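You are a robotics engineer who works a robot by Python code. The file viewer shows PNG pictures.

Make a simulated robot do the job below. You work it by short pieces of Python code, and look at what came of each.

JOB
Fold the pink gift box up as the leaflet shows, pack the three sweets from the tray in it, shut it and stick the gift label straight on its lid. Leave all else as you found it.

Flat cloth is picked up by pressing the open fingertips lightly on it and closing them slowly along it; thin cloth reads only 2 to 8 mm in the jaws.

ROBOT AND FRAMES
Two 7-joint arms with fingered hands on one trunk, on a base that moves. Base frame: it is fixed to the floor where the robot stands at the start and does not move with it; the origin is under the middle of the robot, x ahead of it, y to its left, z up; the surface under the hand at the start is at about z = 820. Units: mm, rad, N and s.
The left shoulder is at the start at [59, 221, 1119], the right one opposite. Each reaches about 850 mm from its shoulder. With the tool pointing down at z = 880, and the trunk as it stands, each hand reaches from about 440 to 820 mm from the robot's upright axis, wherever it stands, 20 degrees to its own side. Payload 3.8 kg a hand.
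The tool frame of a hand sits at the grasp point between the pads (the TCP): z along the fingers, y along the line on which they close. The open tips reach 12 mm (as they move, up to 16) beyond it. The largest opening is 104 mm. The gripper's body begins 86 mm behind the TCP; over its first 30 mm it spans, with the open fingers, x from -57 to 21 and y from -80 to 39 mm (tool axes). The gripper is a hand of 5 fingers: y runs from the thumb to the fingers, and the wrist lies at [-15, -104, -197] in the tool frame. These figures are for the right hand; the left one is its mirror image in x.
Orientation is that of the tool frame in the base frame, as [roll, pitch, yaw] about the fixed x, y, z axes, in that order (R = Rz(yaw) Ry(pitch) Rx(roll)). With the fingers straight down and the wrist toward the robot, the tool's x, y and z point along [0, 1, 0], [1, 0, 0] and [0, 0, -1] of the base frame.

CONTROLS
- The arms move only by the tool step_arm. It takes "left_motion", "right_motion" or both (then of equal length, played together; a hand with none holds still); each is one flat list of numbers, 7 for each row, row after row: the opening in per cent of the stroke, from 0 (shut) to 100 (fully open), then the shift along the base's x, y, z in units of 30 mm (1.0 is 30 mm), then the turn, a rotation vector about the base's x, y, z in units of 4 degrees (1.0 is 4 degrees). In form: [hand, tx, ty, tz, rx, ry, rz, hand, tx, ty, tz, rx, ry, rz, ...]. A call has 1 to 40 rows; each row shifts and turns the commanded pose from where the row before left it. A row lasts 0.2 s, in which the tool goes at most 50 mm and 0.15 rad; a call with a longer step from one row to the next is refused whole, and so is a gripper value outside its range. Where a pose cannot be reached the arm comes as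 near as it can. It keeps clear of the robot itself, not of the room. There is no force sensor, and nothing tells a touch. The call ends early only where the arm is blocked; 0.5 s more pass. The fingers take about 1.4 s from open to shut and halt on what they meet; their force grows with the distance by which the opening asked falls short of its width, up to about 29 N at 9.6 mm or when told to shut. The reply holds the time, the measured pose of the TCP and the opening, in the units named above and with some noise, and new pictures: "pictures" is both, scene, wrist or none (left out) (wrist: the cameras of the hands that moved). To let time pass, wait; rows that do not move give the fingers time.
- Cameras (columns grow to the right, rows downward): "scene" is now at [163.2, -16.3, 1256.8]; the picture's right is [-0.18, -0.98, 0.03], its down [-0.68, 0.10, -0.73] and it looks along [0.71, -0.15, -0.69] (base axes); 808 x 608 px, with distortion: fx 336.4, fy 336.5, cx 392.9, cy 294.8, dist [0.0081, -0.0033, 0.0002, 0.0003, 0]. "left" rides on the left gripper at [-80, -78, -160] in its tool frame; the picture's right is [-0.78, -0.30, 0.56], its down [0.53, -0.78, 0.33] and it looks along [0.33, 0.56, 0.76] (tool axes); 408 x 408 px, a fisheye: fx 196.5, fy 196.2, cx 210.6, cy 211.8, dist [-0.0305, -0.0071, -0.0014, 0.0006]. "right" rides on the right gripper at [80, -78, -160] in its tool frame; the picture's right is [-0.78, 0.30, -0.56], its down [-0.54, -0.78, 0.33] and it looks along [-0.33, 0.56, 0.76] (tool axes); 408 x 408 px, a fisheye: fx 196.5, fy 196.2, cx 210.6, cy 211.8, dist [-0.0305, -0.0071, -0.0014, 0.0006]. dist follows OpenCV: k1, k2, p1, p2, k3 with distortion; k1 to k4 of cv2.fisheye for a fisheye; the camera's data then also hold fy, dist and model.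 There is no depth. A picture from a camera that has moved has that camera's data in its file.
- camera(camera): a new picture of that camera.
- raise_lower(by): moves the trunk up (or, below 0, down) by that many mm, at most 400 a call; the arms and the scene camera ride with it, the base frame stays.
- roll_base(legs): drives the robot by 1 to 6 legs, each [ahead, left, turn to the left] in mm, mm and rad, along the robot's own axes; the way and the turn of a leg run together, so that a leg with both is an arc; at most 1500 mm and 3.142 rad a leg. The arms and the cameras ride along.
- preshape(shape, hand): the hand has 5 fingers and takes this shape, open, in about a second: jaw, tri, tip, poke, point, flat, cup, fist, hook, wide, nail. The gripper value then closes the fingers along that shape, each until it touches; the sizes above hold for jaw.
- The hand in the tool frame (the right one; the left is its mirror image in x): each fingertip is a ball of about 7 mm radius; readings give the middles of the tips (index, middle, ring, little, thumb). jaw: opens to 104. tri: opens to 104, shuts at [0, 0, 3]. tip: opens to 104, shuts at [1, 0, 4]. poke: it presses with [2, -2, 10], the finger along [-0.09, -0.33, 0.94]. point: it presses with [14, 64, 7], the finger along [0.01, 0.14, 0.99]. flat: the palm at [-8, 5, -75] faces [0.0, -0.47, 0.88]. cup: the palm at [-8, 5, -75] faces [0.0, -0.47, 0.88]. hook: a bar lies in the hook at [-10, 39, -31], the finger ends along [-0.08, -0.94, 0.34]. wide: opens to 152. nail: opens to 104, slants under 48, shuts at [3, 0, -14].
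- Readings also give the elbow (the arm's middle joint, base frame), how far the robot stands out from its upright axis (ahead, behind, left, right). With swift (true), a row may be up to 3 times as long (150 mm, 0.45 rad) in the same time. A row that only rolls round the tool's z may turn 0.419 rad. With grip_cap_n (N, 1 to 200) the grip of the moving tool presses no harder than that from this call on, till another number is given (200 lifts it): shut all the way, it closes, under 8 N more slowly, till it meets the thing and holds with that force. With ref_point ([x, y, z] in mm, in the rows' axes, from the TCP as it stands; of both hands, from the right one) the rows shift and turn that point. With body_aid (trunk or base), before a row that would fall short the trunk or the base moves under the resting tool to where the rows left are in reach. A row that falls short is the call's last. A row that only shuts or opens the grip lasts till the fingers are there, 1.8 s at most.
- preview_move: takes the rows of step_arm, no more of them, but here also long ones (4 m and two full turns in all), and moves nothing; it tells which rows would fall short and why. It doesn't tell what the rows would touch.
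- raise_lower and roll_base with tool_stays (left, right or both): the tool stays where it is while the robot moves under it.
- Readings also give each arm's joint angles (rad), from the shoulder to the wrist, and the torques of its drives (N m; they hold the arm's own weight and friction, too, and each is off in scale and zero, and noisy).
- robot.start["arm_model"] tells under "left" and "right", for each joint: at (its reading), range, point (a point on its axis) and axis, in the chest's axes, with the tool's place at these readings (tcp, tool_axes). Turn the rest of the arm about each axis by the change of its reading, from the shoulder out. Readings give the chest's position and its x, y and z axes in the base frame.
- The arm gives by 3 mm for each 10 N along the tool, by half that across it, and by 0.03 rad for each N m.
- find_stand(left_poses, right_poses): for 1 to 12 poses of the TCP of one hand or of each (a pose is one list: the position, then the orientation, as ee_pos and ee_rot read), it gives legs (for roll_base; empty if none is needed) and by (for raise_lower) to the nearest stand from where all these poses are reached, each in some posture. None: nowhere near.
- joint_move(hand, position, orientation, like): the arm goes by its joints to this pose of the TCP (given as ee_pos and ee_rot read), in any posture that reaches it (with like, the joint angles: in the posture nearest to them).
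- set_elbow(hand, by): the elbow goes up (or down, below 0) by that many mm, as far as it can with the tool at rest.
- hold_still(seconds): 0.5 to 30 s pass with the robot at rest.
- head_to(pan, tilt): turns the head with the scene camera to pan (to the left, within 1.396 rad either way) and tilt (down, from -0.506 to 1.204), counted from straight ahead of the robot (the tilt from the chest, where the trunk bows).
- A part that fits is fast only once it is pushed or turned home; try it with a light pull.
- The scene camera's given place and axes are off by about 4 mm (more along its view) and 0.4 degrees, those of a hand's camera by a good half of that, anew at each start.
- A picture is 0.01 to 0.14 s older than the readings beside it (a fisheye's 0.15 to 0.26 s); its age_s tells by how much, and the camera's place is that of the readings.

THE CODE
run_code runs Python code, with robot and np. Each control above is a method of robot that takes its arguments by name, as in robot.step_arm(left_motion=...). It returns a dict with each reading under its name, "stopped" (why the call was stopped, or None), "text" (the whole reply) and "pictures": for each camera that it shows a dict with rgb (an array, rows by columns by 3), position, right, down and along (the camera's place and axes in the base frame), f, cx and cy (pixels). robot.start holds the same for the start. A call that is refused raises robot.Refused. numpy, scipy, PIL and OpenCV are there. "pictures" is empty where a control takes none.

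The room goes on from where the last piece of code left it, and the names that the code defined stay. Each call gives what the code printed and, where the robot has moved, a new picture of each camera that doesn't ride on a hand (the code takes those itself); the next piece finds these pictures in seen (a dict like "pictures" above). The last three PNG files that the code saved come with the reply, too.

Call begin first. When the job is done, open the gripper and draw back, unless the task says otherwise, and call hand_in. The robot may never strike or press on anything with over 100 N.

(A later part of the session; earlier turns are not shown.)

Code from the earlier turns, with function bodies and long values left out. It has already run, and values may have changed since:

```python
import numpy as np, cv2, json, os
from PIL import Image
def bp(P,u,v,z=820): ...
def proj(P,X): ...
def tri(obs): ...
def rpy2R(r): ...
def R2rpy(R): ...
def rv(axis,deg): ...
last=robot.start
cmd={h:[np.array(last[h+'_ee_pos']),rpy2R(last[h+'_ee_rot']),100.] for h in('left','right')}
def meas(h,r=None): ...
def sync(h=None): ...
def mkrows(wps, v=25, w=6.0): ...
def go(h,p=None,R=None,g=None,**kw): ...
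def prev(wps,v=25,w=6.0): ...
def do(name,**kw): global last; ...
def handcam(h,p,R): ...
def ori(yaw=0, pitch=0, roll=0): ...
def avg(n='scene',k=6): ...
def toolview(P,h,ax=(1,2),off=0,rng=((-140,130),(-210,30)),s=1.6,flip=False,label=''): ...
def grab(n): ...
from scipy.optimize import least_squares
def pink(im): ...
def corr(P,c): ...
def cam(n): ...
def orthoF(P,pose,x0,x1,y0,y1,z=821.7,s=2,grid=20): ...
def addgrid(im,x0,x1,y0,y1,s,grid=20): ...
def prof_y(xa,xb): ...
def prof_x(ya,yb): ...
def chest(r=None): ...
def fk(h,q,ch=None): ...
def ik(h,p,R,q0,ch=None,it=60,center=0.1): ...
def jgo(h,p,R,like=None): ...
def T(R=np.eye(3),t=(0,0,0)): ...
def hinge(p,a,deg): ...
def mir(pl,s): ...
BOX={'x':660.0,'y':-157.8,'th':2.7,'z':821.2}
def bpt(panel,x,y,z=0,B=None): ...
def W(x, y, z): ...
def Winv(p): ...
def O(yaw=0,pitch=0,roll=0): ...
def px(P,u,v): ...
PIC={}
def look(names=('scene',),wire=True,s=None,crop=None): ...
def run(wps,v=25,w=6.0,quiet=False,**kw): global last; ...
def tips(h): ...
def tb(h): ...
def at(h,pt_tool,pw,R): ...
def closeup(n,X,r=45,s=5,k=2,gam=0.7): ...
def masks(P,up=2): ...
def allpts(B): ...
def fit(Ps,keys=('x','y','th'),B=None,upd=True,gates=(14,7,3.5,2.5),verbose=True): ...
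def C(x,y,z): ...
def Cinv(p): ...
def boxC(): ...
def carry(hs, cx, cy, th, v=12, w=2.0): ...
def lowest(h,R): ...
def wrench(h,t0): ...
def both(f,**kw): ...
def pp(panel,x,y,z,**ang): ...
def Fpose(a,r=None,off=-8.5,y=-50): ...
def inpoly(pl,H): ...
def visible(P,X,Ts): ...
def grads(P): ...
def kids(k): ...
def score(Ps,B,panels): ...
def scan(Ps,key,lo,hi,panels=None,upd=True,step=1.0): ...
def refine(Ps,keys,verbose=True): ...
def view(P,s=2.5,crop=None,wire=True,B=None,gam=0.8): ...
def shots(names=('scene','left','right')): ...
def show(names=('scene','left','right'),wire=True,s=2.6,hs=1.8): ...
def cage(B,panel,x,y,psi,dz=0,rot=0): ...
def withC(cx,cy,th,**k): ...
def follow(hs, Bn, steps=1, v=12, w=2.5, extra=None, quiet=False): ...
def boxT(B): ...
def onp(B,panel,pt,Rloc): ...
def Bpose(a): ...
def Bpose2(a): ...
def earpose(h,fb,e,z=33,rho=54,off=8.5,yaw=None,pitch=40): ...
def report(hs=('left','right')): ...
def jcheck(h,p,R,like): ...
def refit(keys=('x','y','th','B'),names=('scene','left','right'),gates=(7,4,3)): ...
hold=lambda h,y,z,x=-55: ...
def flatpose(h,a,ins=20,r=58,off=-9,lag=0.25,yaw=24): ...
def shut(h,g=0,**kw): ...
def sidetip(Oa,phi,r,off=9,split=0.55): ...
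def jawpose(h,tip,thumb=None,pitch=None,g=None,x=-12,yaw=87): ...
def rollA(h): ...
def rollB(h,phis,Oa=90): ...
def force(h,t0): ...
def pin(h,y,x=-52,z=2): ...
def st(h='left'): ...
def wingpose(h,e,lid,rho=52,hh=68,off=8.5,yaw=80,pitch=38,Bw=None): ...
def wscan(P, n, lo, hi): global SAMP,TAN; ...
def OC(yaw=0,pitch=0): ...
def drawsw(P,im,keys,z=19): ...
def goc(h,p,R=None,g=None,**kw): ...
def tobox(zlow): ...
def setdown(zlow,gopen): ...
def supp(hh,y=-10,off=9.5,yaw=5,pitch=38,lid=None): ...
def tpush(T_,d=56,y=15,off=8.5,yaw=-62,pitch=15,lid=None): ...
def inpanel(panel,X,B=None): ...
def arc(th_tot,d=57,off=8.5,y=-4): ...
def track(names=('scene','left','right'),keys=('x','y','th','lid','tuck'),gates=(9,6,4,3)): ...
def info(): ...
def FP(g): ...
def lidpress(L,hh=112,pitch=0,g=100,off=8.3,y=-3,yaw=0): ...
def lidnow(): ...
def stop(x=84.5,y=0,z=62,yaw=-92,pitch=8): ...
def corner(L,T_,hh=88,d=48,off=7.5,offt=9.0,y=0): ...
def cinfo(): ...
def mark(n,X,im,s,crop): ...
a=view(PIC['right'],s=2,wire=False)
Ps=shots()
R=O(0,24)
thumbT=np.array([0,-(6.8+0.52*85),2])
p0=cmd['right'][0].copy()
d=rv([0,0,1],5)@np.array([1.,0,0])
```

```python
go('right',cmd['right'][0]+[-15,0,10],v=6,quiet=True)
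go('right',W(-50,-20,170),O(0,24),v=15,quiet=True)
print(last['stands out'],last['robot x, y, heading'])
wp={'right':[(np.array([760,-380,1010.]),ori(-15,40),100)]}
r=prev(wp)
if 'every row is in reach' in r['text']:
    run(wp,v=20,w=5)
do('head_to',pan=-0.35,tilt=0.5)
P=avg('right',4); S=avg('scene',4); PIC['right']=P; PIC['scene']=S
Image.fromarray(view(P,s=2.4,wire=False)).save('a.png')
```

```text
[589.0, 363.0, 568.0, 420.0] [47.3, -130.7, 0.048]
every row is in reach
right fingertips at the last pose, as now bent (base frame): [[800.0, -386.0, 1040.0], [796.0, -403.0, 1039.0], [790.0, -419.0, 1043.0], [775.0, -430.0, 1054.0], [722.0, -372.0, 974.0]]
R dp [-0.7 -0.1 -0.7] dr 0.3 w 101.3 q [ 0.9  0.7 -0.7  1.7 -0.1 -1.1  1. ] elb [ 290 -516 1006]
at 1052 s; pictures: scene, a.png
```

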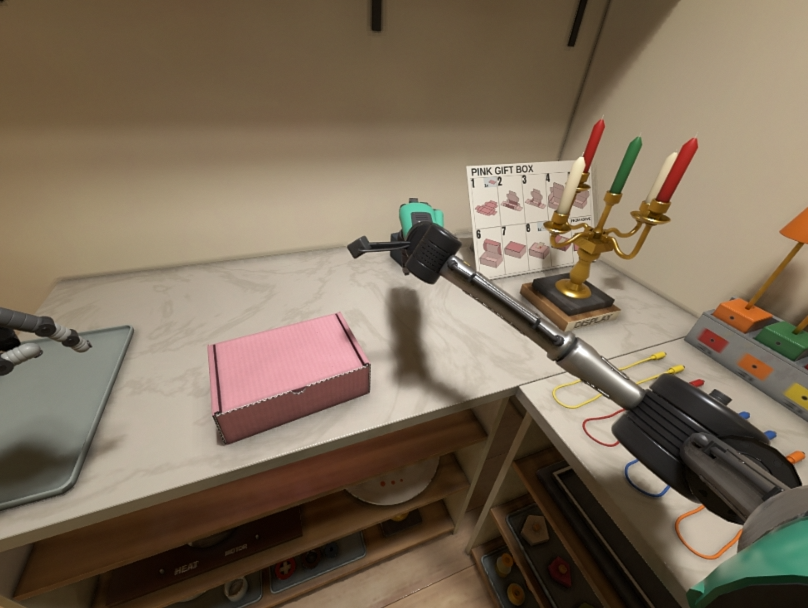

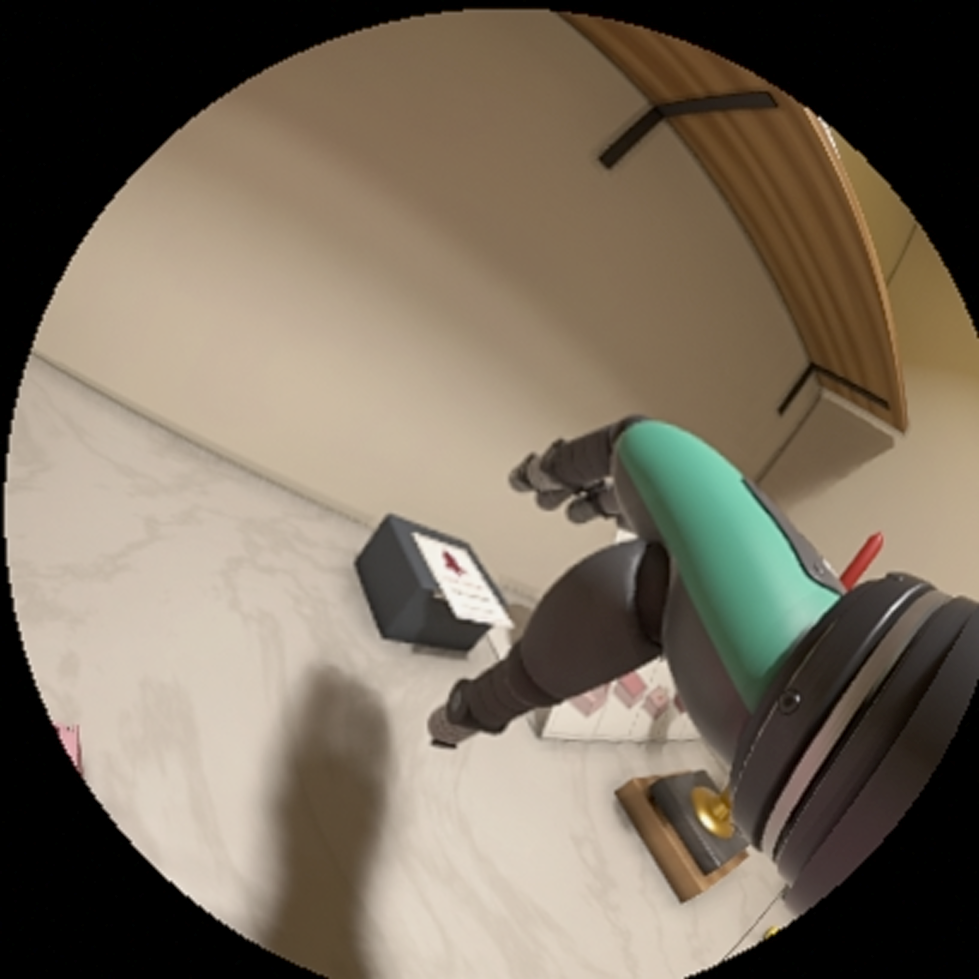

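```python
LV=[P]
for p,R in ((np.array([860,-430,985.]),ori(-15,35)),(np.array([880,-400,935.]),ori(-30,55)),(np.array([840,-520,990.]),ori(5,30))):
    wp={'right':[(p,R,100)]}
    r=prev(wp)
    if 'every row is in reach' in r['text']:
        run(wp,v=15,w=4); do('hold_still',seconds=0.5); LV.append(avg('right',4))
X=np.array([960,-500,885.])
ims=[]
for P in LV[1:]:
    c=proj(P,X).astype(int); r_=70; crop=(max(0,c[0]-r_),max(0,c[1]-r_),max(0,c[0]-r_)+2*r_,max(0,c[1]-r_)+2*r_); print(crop)
    ims.append(view(P,s=5,crop=crop,wire=False))
for i,im in enumerate(ims): Image.fromarray(im).save('abc'[i]+'.png')
```

```text
every row is in reach
right fingertips at the last pose, as now bent (base frame): [[908.0, -438.0, 1015.0], [905.0, -454.0, 1014.0], [899.0, -471.0, 1017.0], [882.0, -481.0, 1032.0], [812.0, -418.0, 949.0]]
R dp [-0.8 -1.3 -2.4] dr 0.1 w 101.3 q [ 1.2  0.5 -0.7  1.   0.  -0.7  0.9] elb [ 344 -466 1039]
every row is in reach
right fingertips at the last pose, as now bent (base frame): [[913.0, -413.0, 980.0], [905.0, -428.0, 980.0], [895.0, -442.0, 983.0], [872.0, -446.0, 992.0], [850.0, -383.0, 884.0]]
R dp [-0.3  0.5 -0.6] dr 0.2 w 101.3 q [ 1.2  0.2 -0.8  0.6 -1.  -0.8  1.8] elb [ 365 -372 1032]
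every row is in reach
right fingertips at the last pose, as now bent (base frame): [[890.0, -510.0, 1016.0], [893.0, -527.0, 1016.0], [894.0, -543.0, 1019.0], [882.0, -560.0, 1034.0], [788.0, -524.0, 959.0]]
R dp [-0.5  1.1 -1.5] dr 0.3 w 101.3 q [ 1.4  0.8 -1.1  0.9  1.3 -0.4 -0.1] elb [ 323 -538 1104]
(np.int64(117), np.int64(184), np.int64(257), np.int64(324))
(np.int64(124), np.int64(188), np.int64(264), np.int64(328))
(np.int64(96), np.int64(162), np.int64(236), np.int64(302))
at 1060 s; pictures: scene, a.png, b.png, c.png
```

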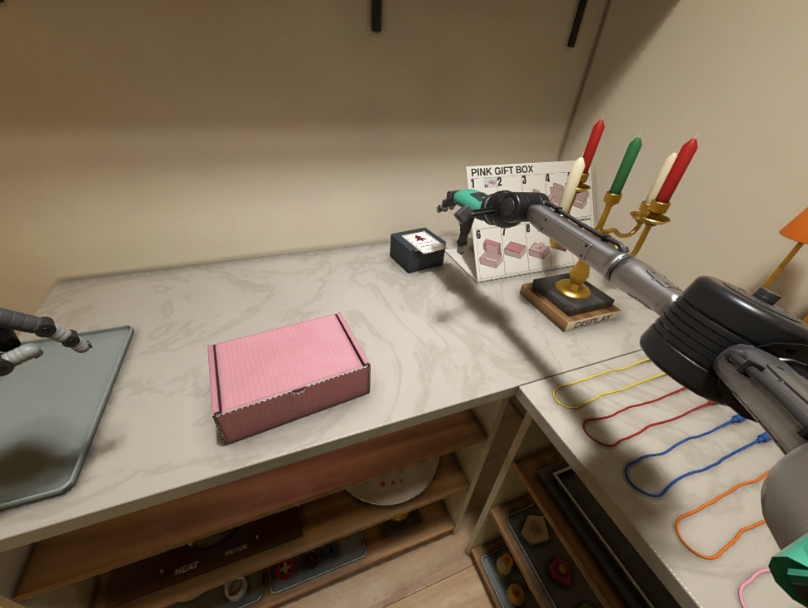

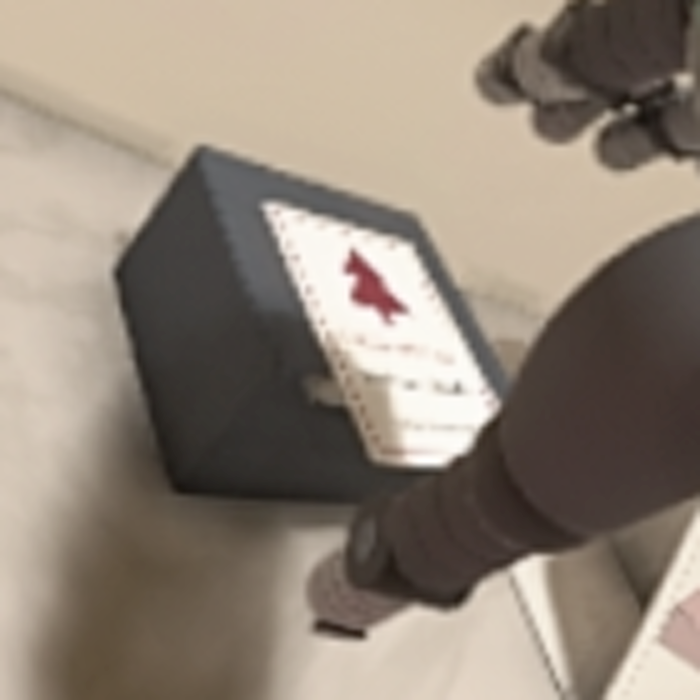

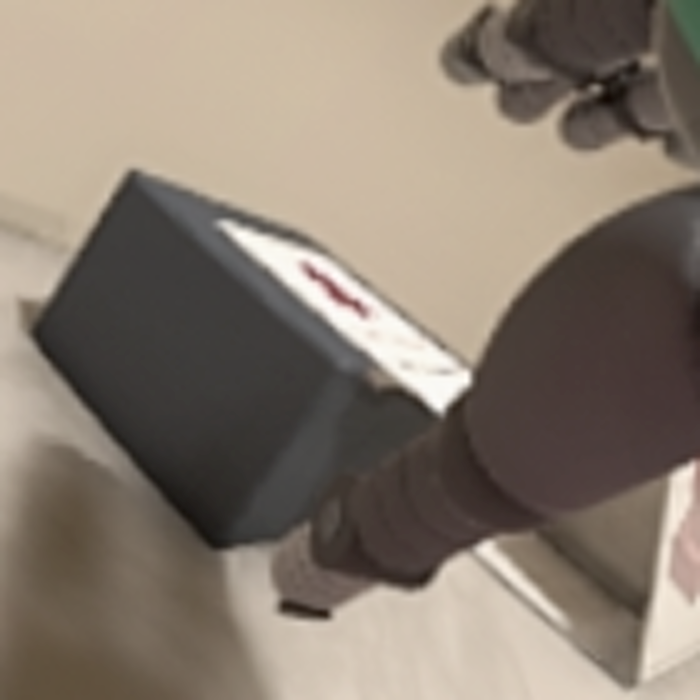

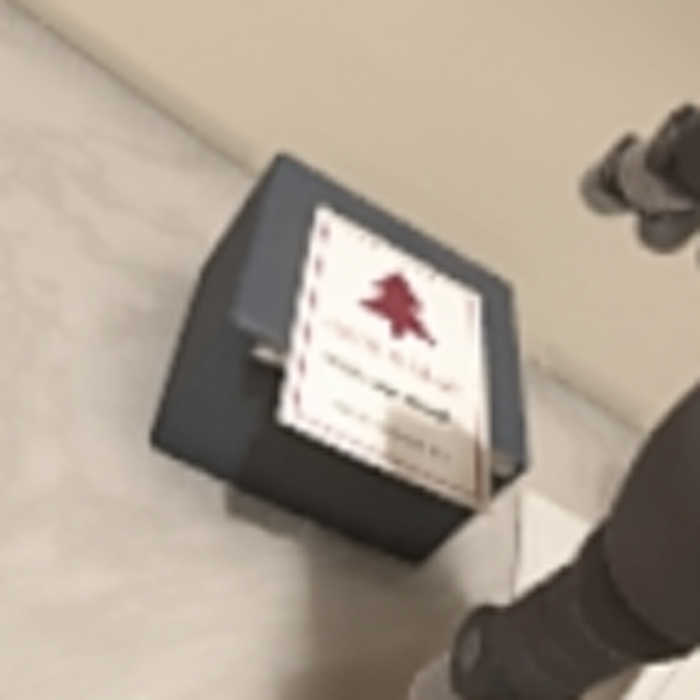

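```python
S=avg('scene',6)
def cp(crop,u,v,s=5): return (crop[0]+(u+0.5)/s-0.5,crop[1]+(v+0.5)/s-0.5)
c1,c2,c3=(117,184),(124,188),(96,162)
obs={'lab far left':[(LV[1],*cp(c1,262,203)),(LV[2],*cp(c2,215,221)),(LV[3],*cp(c3,319,205))],
'lab far right':[(LV[1],*cp(c1,412,243)),(LV[3],*cp(c3,482,292))],
'lab near left':[(LV[1],*cp(c1,371,462)),(LV[3],*cp(c3,277,420))],
'blk far left top':[(LV[1],*cp(c1,201,144)),(LV[2],*cp(c2,133,168)),(LV[3],*cp(c3,281,152))],
'blk near left top':[(LV[1],*cp(c1,272,345)),(LV[2],*cp(c2,345,375)),(LV[3],*cp(c3,232,320))],
'blk near left bot':[(LV[1],*cp(c1,175,492)),(LV[2],*cp(c2,220,549)),(LV[3],*cp(c3,150,442))],
'blk far right top':[(LV[1],*cp(c1,416,213)),(LV[3],*cp(c3,512,283))],
'roller left':[(LV[1],*cp(c1,307,388)),(LV[2],*cp(c2,367,378)),(LV[3],*cp(c3,252,352))]}
for k,o in obs.items(): print(k,tri(o))
im=cv2.resize(S['rgb'][215:285,380:460],None,fx=10,fy=10,interpolation=cv2.INTER_CUBIC); Image.fromarray(im).save('a.png')
Image.fromarray(view(LV[3],s=2.4,wire=False)).save('b.png')
```

```text
lab far left (array([1010.95422502, -461.33038291,  895.26581511]), [np.float64(0.6), np.float64(0.4), np.float64(0.3)])
lab far right (array([1023.75251614, -534.54766471,  899.11462418]), [np.float64(0.1), np.float64(0.1)])
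lab near left (array([ 899.57673328, -483.82863762,  894.27654631]), [np.float64(1.1), np.float64(1.1)])
blk far left top (array([1032.06832036, -436.71130086,  893.95998423]), [np.float64(1.4), np.float64(0.7), np.float64(1.5)])
blk near left top (array([ 931.09010202, -456.68637238,  892.40911789]), [np.float64(6.7), np.float64(4.1), np.float64(2.8)])
blk near left bot (array([ 927.85759662, -457.51507426,  823.56041431]), [np.float64(1.1), np.float64(0.6), np.float64(0.5)])
blk far right top (array([1055.83075445, -549.64002983,  894.67420412]), [np.float64(1.0), np.float64(1.0)])
roller left (array([ 926.34993398, -467.98400286,  890.70630956]), [np.float64(1.5), np.float64(1.7), np.float64(3.0)])
at 1060 s; pictures: a.png, b.png
```

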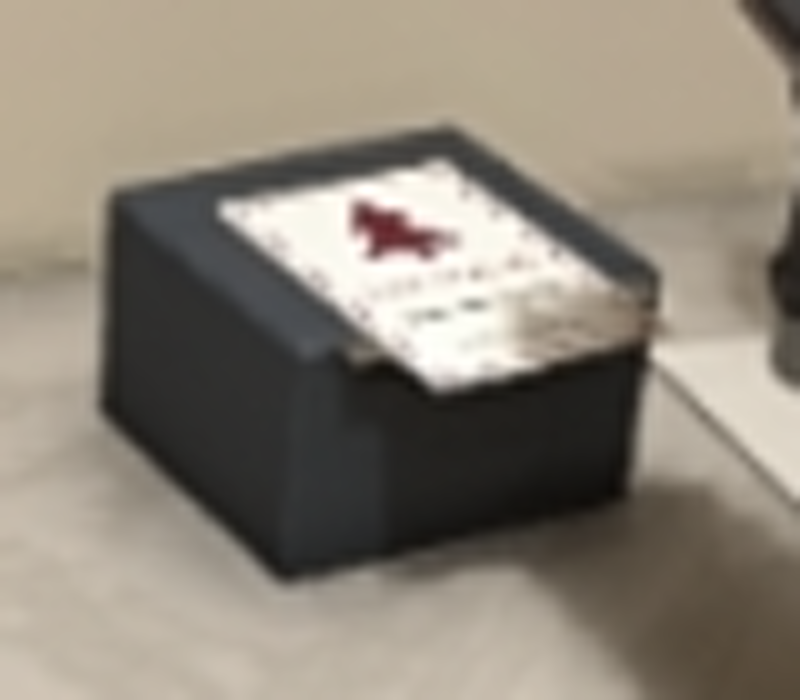

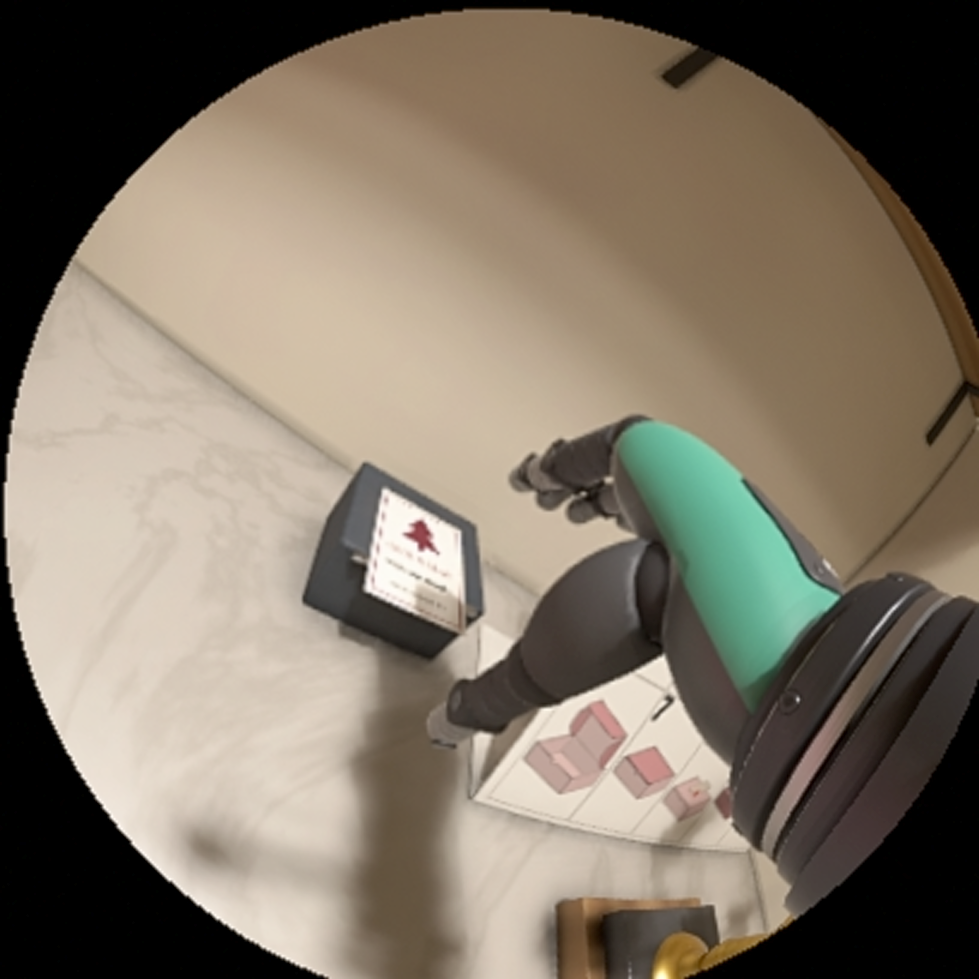

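```python
def cs(u,v): return (380+(u+0.5)/10-0.5,215+(v+0.5)/10-0.5)
ob=[(LV[1],cp(c1,262,203),(1,1)),(LV[2],cp(c2,215,221),(1,1)),(LV[3],cp(c3,319,205),(1,1)),(LV[1],cp(c1,412,243),(1,-1)),(LV[3],cp(c3,482,292),(1,-1)),
    (LV[1],cp(c1,371,462),(-1,1)),(LV[3],cp(c3,277,420),(-1,1)),(LV[3],cp(c3,488,513),(-1,-1)),
    (S,cs(217,204),(1,1)),(S,cs(443,160),(1,-1)),(S,cs(436,393),(-1,1)),(S,cs(668,330),(-1,-1))]
def rs(x):
    return np.concatenate([proj(P,np.array(x[:3])+rv([0,0,1],x[3])@np.array([s[0]*x[4]/2,s[1]*x[5]/2,0]))-np.array(uv) for P,uv,s in ob])
s_=least_squares(rs,[962,-508,894,11,114,76]); print(s_.x.round(1),s_.fun.round(1)); LAB0=s_.x.copy()
for n,(u,v,z) in {'side table corner':(517,388,820),'side table edge':(735,600,820),'board near-left':(521,293,820),'board near':(566,333,820),'board right':(621,318,820),'leaflet foot':(477,282,820),'leaflet back':(447,250,820)}.items(): print(n,bp(S,u,v,z).round())
do('head_to',pan=0.0,tilt=1.15); S2=avg('scene',2); Image.fromarray(S2['rgb']).save('a.png')
Image.fromarray(addgrid(orthoF(LV[3],(0,0,0),880,1070,-580,-420,LAB0[2],5),880,1070,-580,-420,5)).save('b.png')
```

```text
[ 962.3 -509.4  895.4   10.9  115.2   75.4] [-0.2 -0.2  0.1 -0.4  0.4 -0.  -1.   0.8 -0.5  0.9  0.   0.7  0.3 -0.8
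  0.2  0.3 -0.1 -0.2 -0.2 -0.2 -0.1 -1.   0.5 -0.1]
side table corner [ 504. -521.  820.]
side table edge [ 176. -589.  820.]
board near-left [ 768. -713.  820.]
board near [ 608. -720.  820.]
board right [ 619. -890.  820.]
leaflet foot [ 842. -625.  820.]
leaflet back [1028. -623.  820.]
at 1061 s; pictures: scene, a.png, b.png
```

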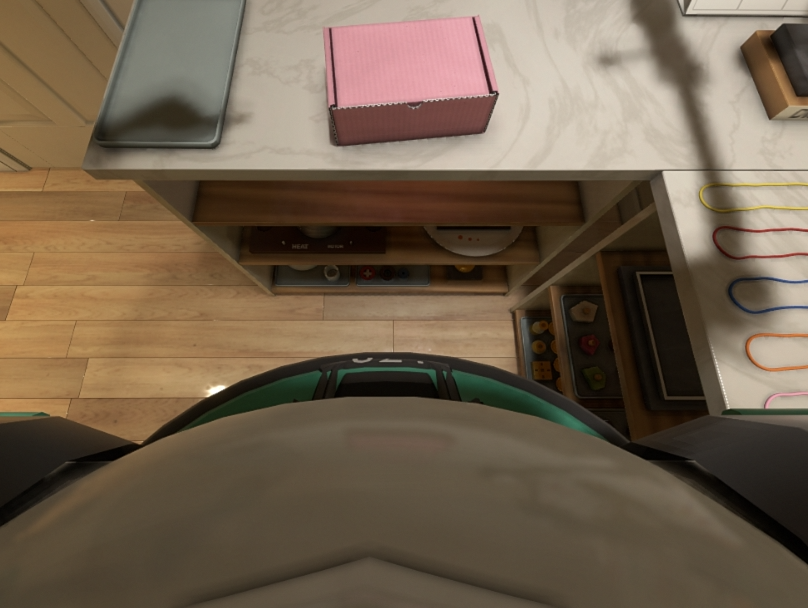

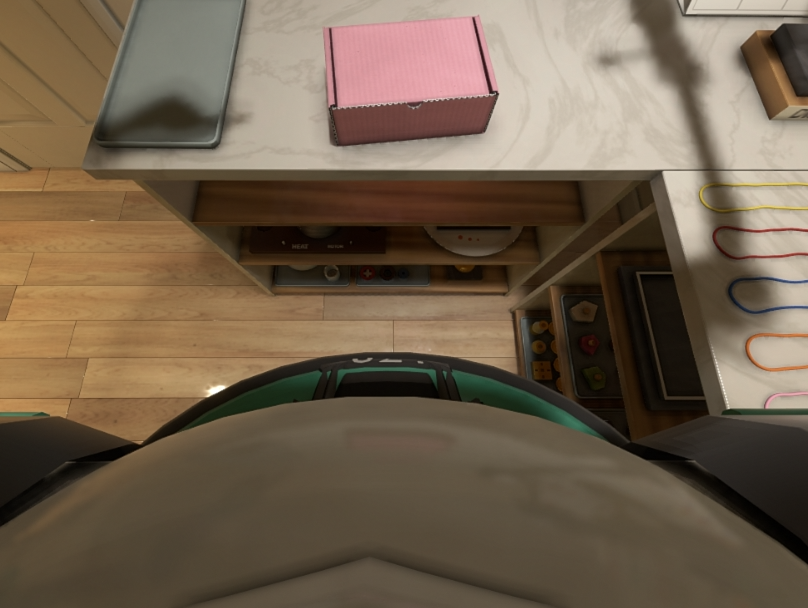

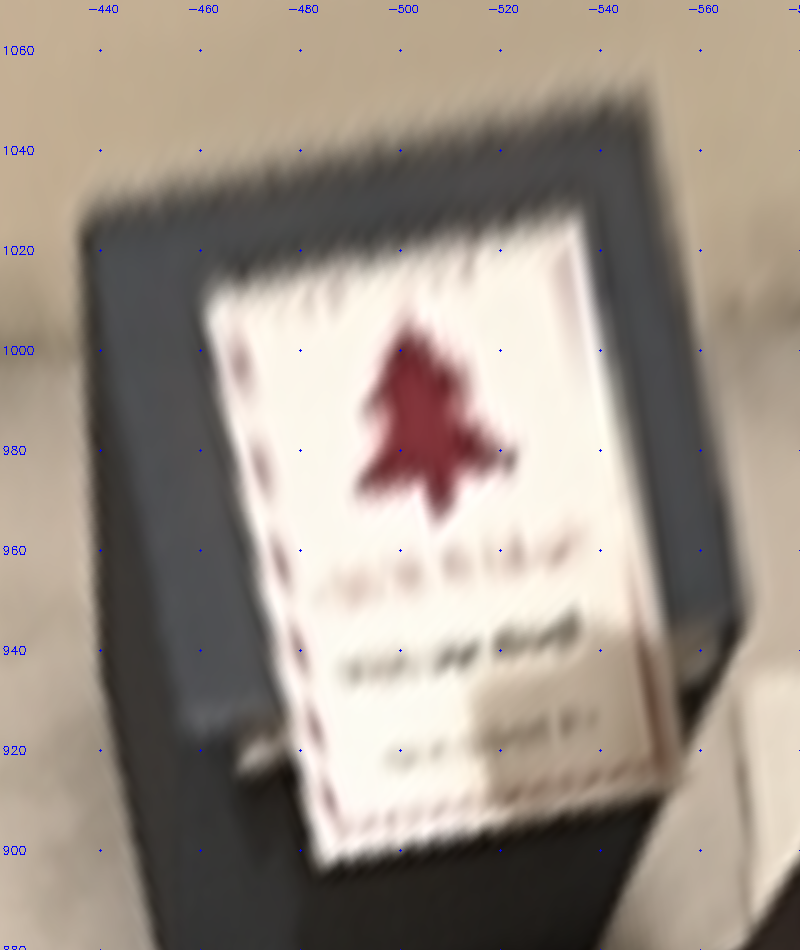

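```python
do('head_to',pan=-0.35,tilt=0.62)
go('right',np.array([700,-460,990.]),ori(0,45),v=20,w=4)
r=do('roll_base',legs=[[95,0,0]]); sync(); print(last['robot x, y, heading'],last['chest position'],r['stopped'])
do('preshape',shape='tri',hand='right'); cmd['right'][2]=100
shut('right',32); print(last['right_fingertips'])
def LP(x,y=0,z=0): return LAB0[:3]+rv([0,0,1],LAB0[3])@np.array([x,y,z])
Rg=ori(8,60)
pg=at('right',[0,0,3],LP(-57.6+14),Rg)
q,e,pts=ik('right',pg,Rg,last['right_joint angles']); print(q.round(2),e,pts[3].round(),pts[-1].round())
r=prev({'right':[(pg+[-70,-12,45],Rg,None),(pg+[-45,-8,0],None,None),(pg,None,None)]},v=15)
```

```text
R dp [-2.7  1.  -0.6] dr 0.3 w 101.3 q [ 0.6  1.2 -0.7  1.9 -0.1 -0.6  1.4] elb [ 187 -616 1074]
[138.8, -133.4, 0.045] [147.2, -126.2, 1164.0] None
[[9.6, 24.3, 4.1], [-9.5, 22.8, 3.9], [-24.5, -7.5, -55.8], [-35.3, -9.0, -62.7], [-0.1, -24.0, 2.2]]
[ 0.82  0.41  0.08  0.7  -0.84  0.52  1.1 ] 8.011483001030679e-13 [ 394. -456.  972.] [ 752. -556.  912.]
every row is in reach
right fingertips at the last pose, as now bent (base frame): [[932.0, -507.0, 914.0], [934.0, -525.0, 914.0], [871.0, -550.0, 917.0], [865.0, -562.0, 919.0], [908.0, -519.0, 873.0]]
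at 1072 s; pictures: scene
```

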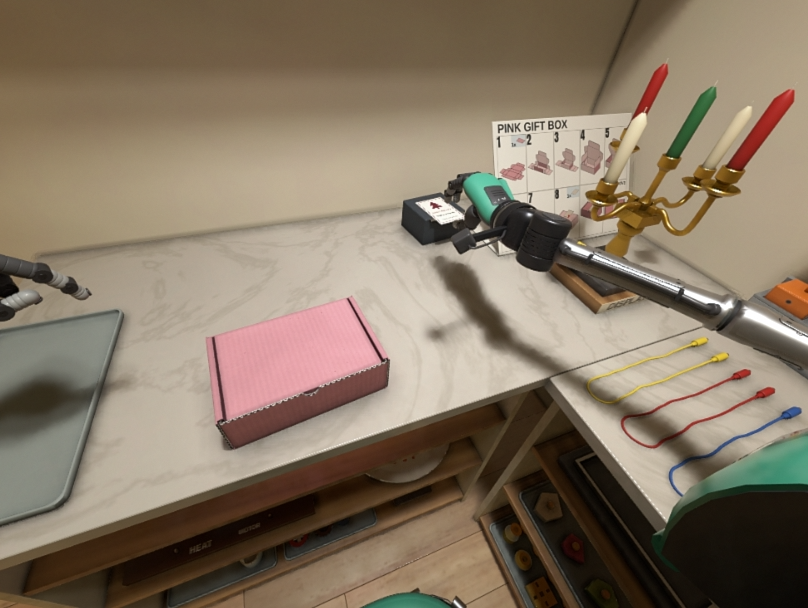

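```python
wp={'right':[(np.array([835,-520,990.]),ori(-55,50),None)]}
r=prev(wp)
if 'every row is in reach' in r['text']:
    run(wp,v=15,w=5)
    P=avg('right',8); Image.fromarray(view(P,s=2.4,wire=False)).save('a.png')
    c=proj(P,np.array([860,-800,920.])).astype(int); print(c)
    Image.fromarray(view(P,s=8,crop=(c[0]-60,c[1]-60,c[0]+60,c[1]+60),wire=False,gam=1)).save('b.png')
```

```text
every row is in reach
right fingertips at the last pose, as now bent (base frame): [[854.0, -530.0, 1004.0], [839.0, -540.0, 1003.0], [789.0, -496.0, 1018.0], [776.0, -497.0, 1021.0], [829.0, -509.0, 968.0]]
R dp [ 0.6 -0.1 -2.2] dr 0.1 w 33.9 q [ 0.9  0.6 -0.7  1.4 -0.6 -1.5  1.4] elb [ 399 -484  998]
[215 254]
at 1075 s; pictures: scene, a.png, b.png
```

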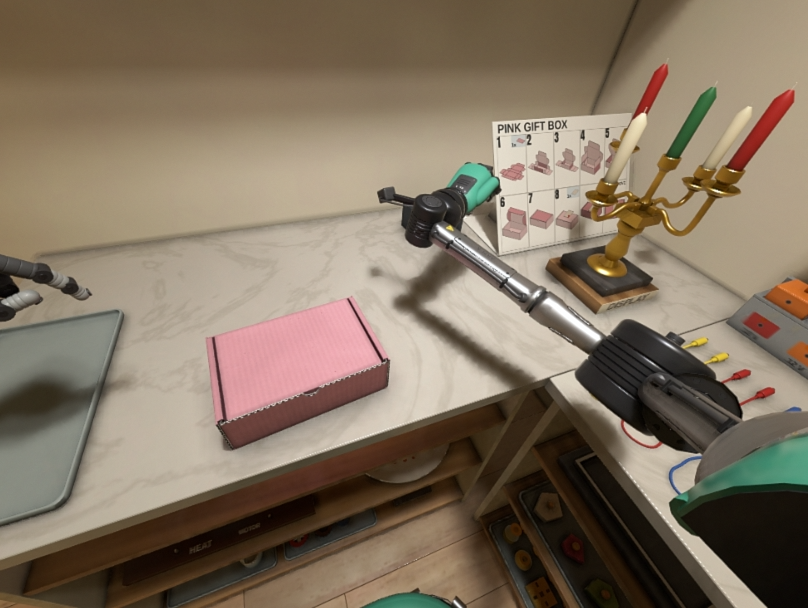

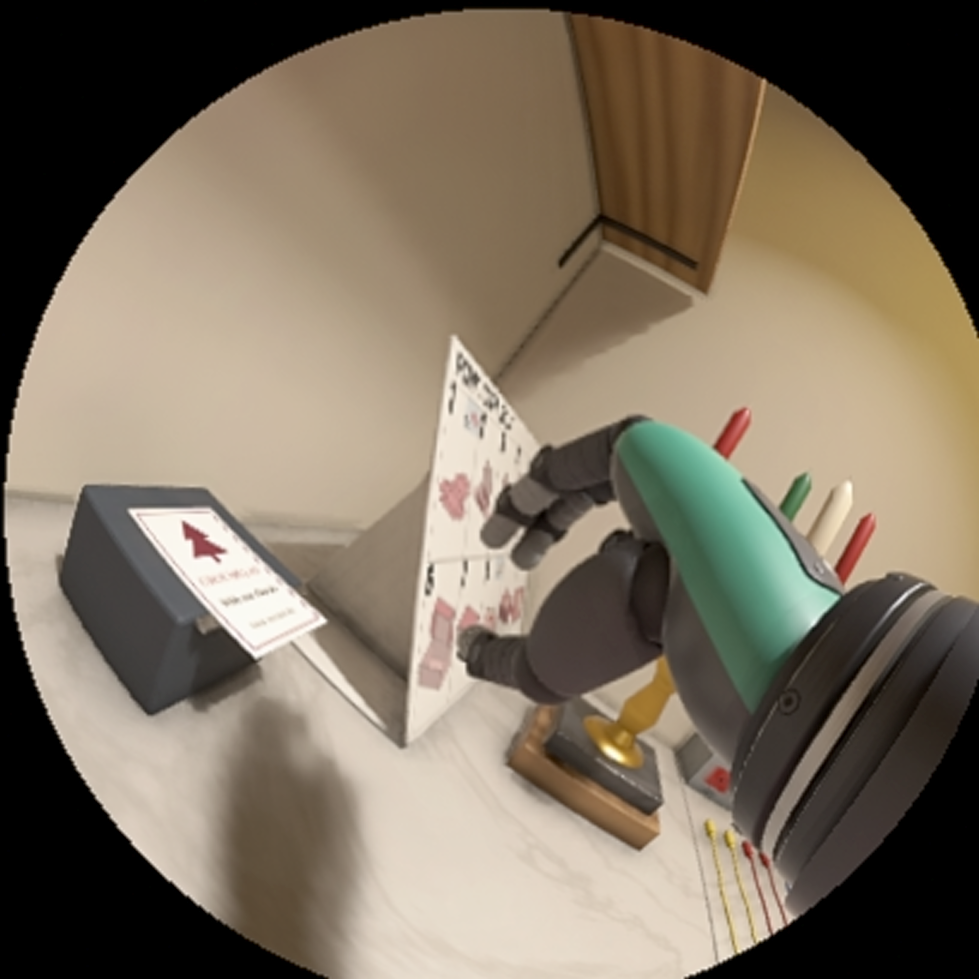

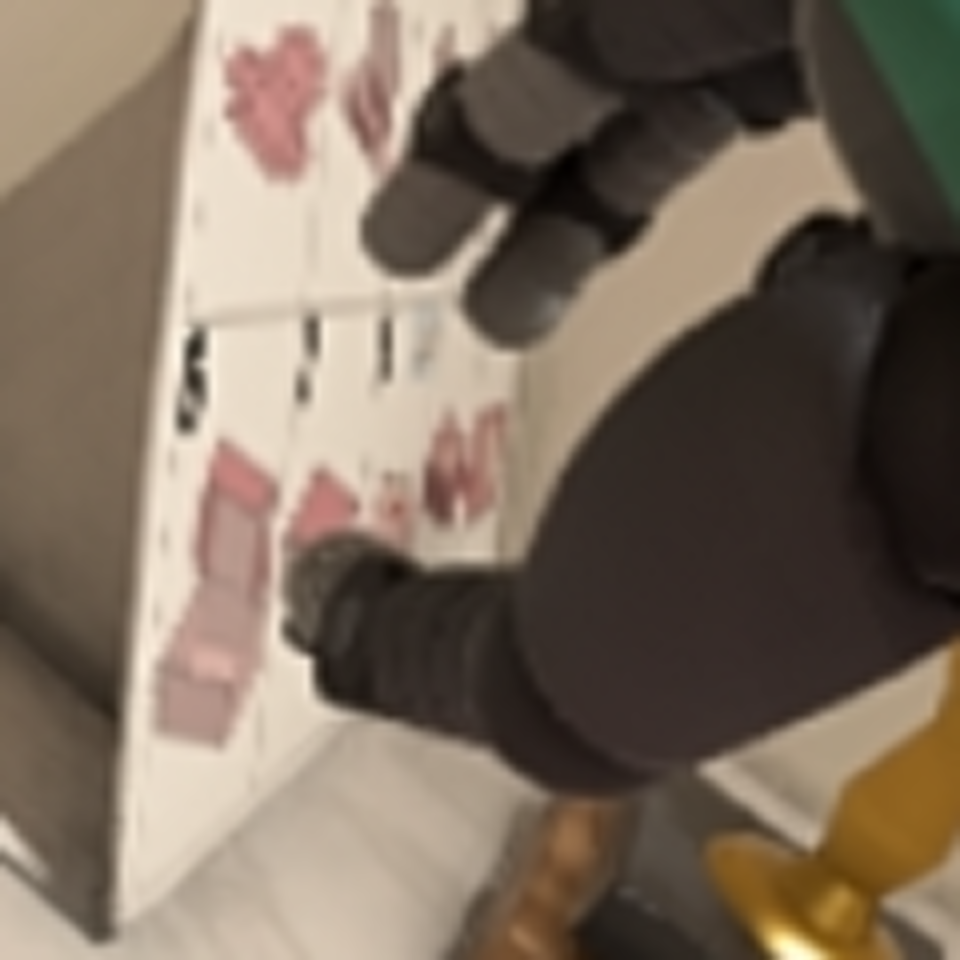

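```python
def cz(u,v,s=2.4): return ((u+0.5)/s-0.5,(v+0.5)/s-0.5)
ob+= [(P,cz(128,508),(1,1)),(P,cz(213,507),(1,-1)),(P,cz(255,659),(-1,1)),(P,cz(327,621),(-1,-1))]
s_=least_squares(rs,LAB0); print(s_.x.round(1),s_.fun.round(1)[-8:]); LAB0=s_.x.copy()
Rg=ori(9,60); ax=rv([0,0,1],LAB0[3])@np.array([1.,0,0])
pg=at('right',[0,0,3],LP(-LAB0[4]/2+14),Rg)
wp={'right':[(np.array([810,-515,970.]),ori(-10,52),None),(pg-ax*70+[0,0,35],Rg,None),(pg-ax*42,None,None)]}
r=prev(wp,v=12,w=4)
if 'every row is in reach' in r['text']:
    run(wp,v=12,w=4); print(last['right_elbow'])
    do('hold_still',seconds=0.5)
    P=avg('right',4); PIC['right']=P
    cor=np.array([LP(a*LAB0[4]/2,b*LAB0[5]/2) for a,b in ((1,1),(1,-1),(-1,-1),(-1,1))])
    c=proj(P,LP(-50)).astype(int); crop=(c[0]-70,c[1]-70,c[0]+70,c[1]+70)
    Image.fromarray(mark('right',np.vstack([cor,tips('right')[[0,1,4]]]),view(P,s=6,crop=crop,wire=False),6,crop)).save('a.png')
    Image.fromarray(view(P,s=2.2,wire=False)).save('b.png')
```

```text
[ 962.4 -509.8  896.4   10.9  114.2   75.9] [-0.7  0.9 -1.7  0.9 -0.3  0.7  0.2  1.2]
every row is in reach
right fingertips at the last pose, as now bent (base frame): [[891.0, -515.0, 914.0], [894.0, -533.0, 913.0], [831.0, -559.0, 917.0], [827.0, -571.0, 919.0], [868.0, -528.0, 872.0]]
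R dp [ 1.7 -0.9 -2.8] dr 0.3 w 33.5 q [ 0.6  0.4  0.3  1.  -1.2  0.6  1.4] elb [ 358 -449  932]
[358.1, -448.9, 932.4]
at 1080 s; pictures: scene, a.png, b.png
```

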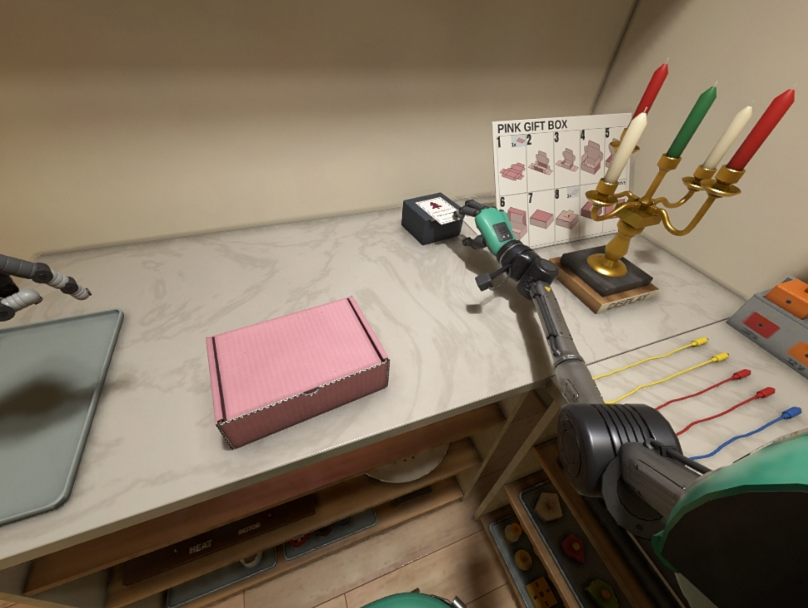

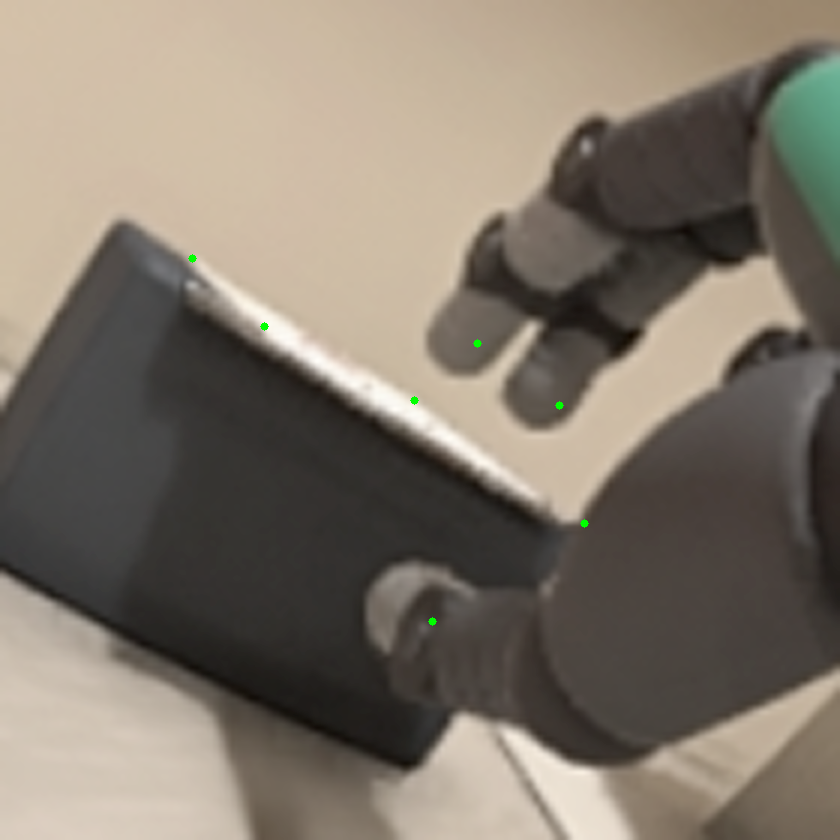

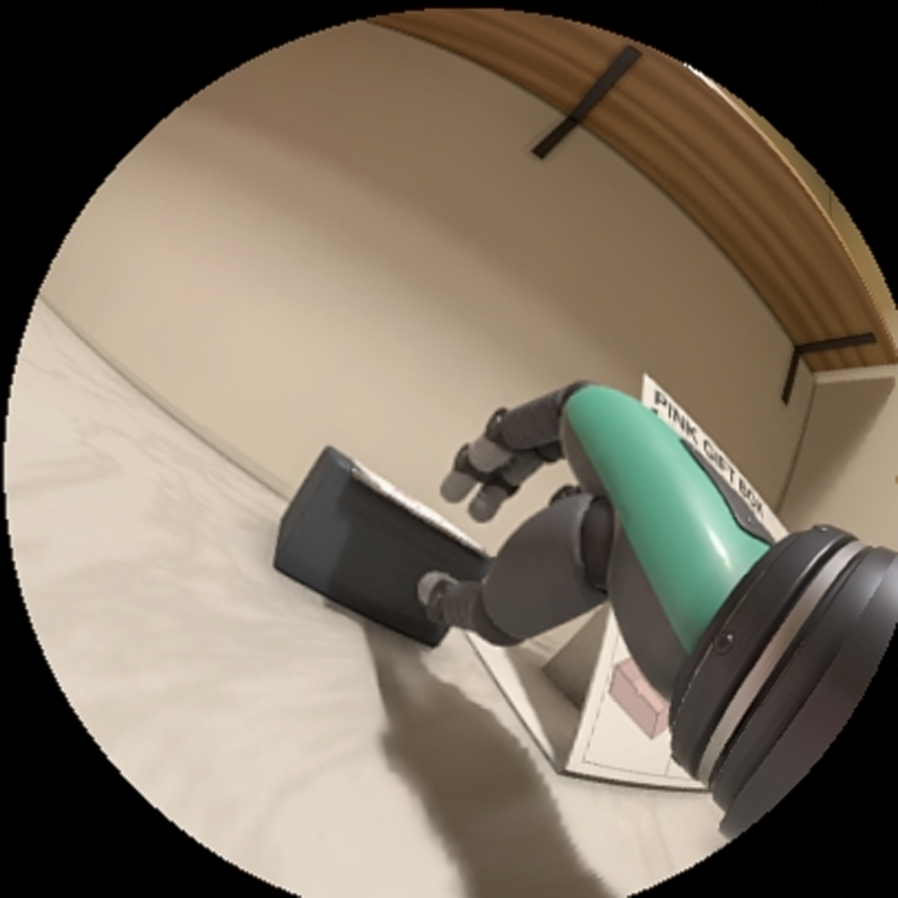

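```python
LAB0[2]=895.4
pg=at('right',[0,0,3],LP(-LAB0[4]/2+14),Rg)
e=meas('right')[0]-cmd['right'][0]
go('right',pg-ax*15-e,v=5,quiet=True)
e=meas('right')[0]-cmd['right'][0]
go('right',pg-e,g=20,v=4)
def inlab(X): return (np.atleast_2d(X)-LAB0[:3])@rv([0,0,1],LAB0[3])+[LAB0[4]/2,0,0]
print(inlab(tips('right')[[0,1,4]]).round(1))
do('hold_still',seconds=0.5)
def labshots():
    P=avg('right',3); S=avg('scene',3); PIC['right']=P; PIC['scene']=S
    X=meas('right')[0]+meas('right')[1]@np.array([0,0,25])
    c=proj(P,X).astype(int); a=view(P,s=5,crop=(c[0]-75,c[1]-75,c[0]+75,c[1]+75),wire=False)
    c=proj(S,X).astype(int); b=view(S,s=7.5,crop=(c[0]-50,c[1]-50,c[0]+50,c[1]+50),wire=False)
    Image.fromarray(np.hstack([a,b])).save('a.png')
labshots()
```

```text
R dp [ 1.1  0.8 -3.3] dr 0.2 w 23.0 q [ 0.8  0.3  0.3  0.7 -1.1  0.6  1.2] elb [ 402 -443  976]
[[ 24.4   8.7  14.9]
 [ 23.1  -8.7  15. ]
 [  3.7   0.6 -15.9]]
at 1084 s; pictures: scene, a.png
```

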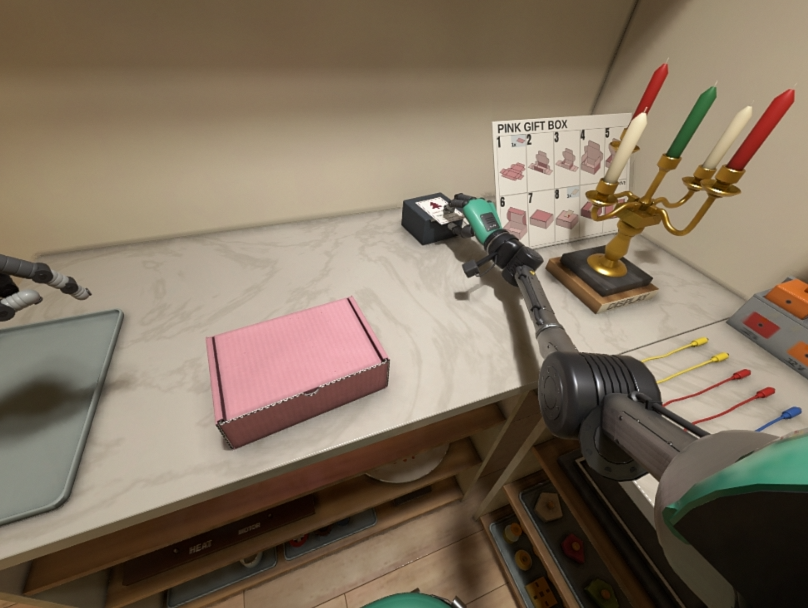

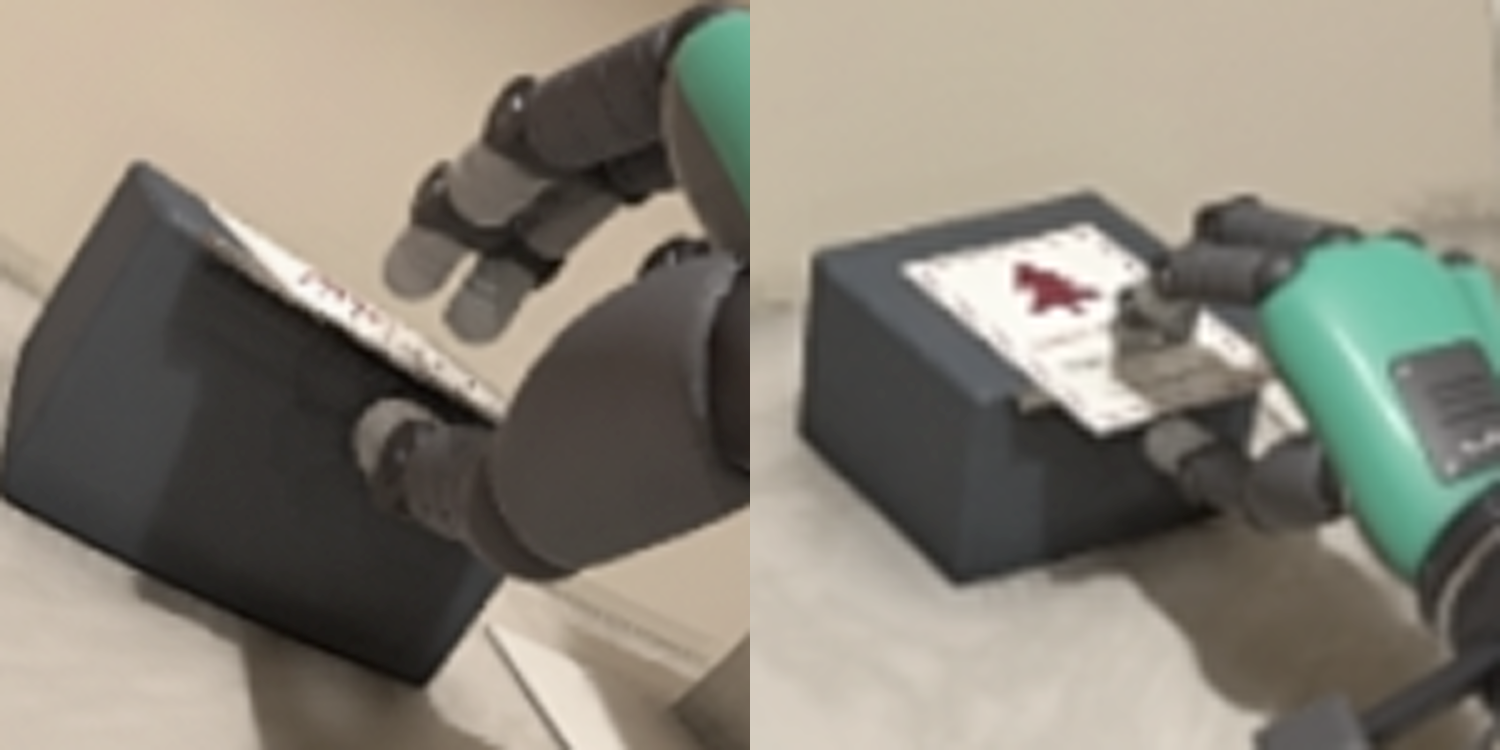

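```python
go('right',cmd['right'][0]+ax*2+[0,0,0.5],v=2,quiet=True)
go('right',g=10,grip_cap_n=10); print(inlab(tips('right')[[0,1,4]]).round(1))
go('right',g=0,grip_cap_n=10); do('hold_still',seconds=0.6); print(inlab(tips('right')[[0,1,4]]).round(1),last['right_gripper_width'],last['right_fingertips'])
labshots()
```

```text
R dp [ 1.8 -0.1 -3.8] dr 0.3 w 9.5 q [ 0.9  0.3  0.3  0.6 -1.1  0.6  1.2] elb [ 404 -442  975]
[[ 23.7   8.4   9. ]
 [ 22.7  -9.6  10.2]
 [  9.8   0.  -11.9]]
R dp [ 2.2 -0.2 -1.2] dr 0.4 w 3.2 q [ 0.9  0.3  0.3  0.6 -1.1  0.6  1.2] elb [ 404 -442  975]
[[19.3  7.3  8.7]
 [20.3 -9.9  8.8]
 [11.8 -0.4 -4.2]] 3.7 [[8.1, 7.4, 2.3], [-9.1, 8.2, 3.5], [-24.6, -7.2, -63.2], [-35.7, -8.5, -68.1], [0.2, -7.4, 2.3]]
at 1087 s; pictures: scene, a.png
```

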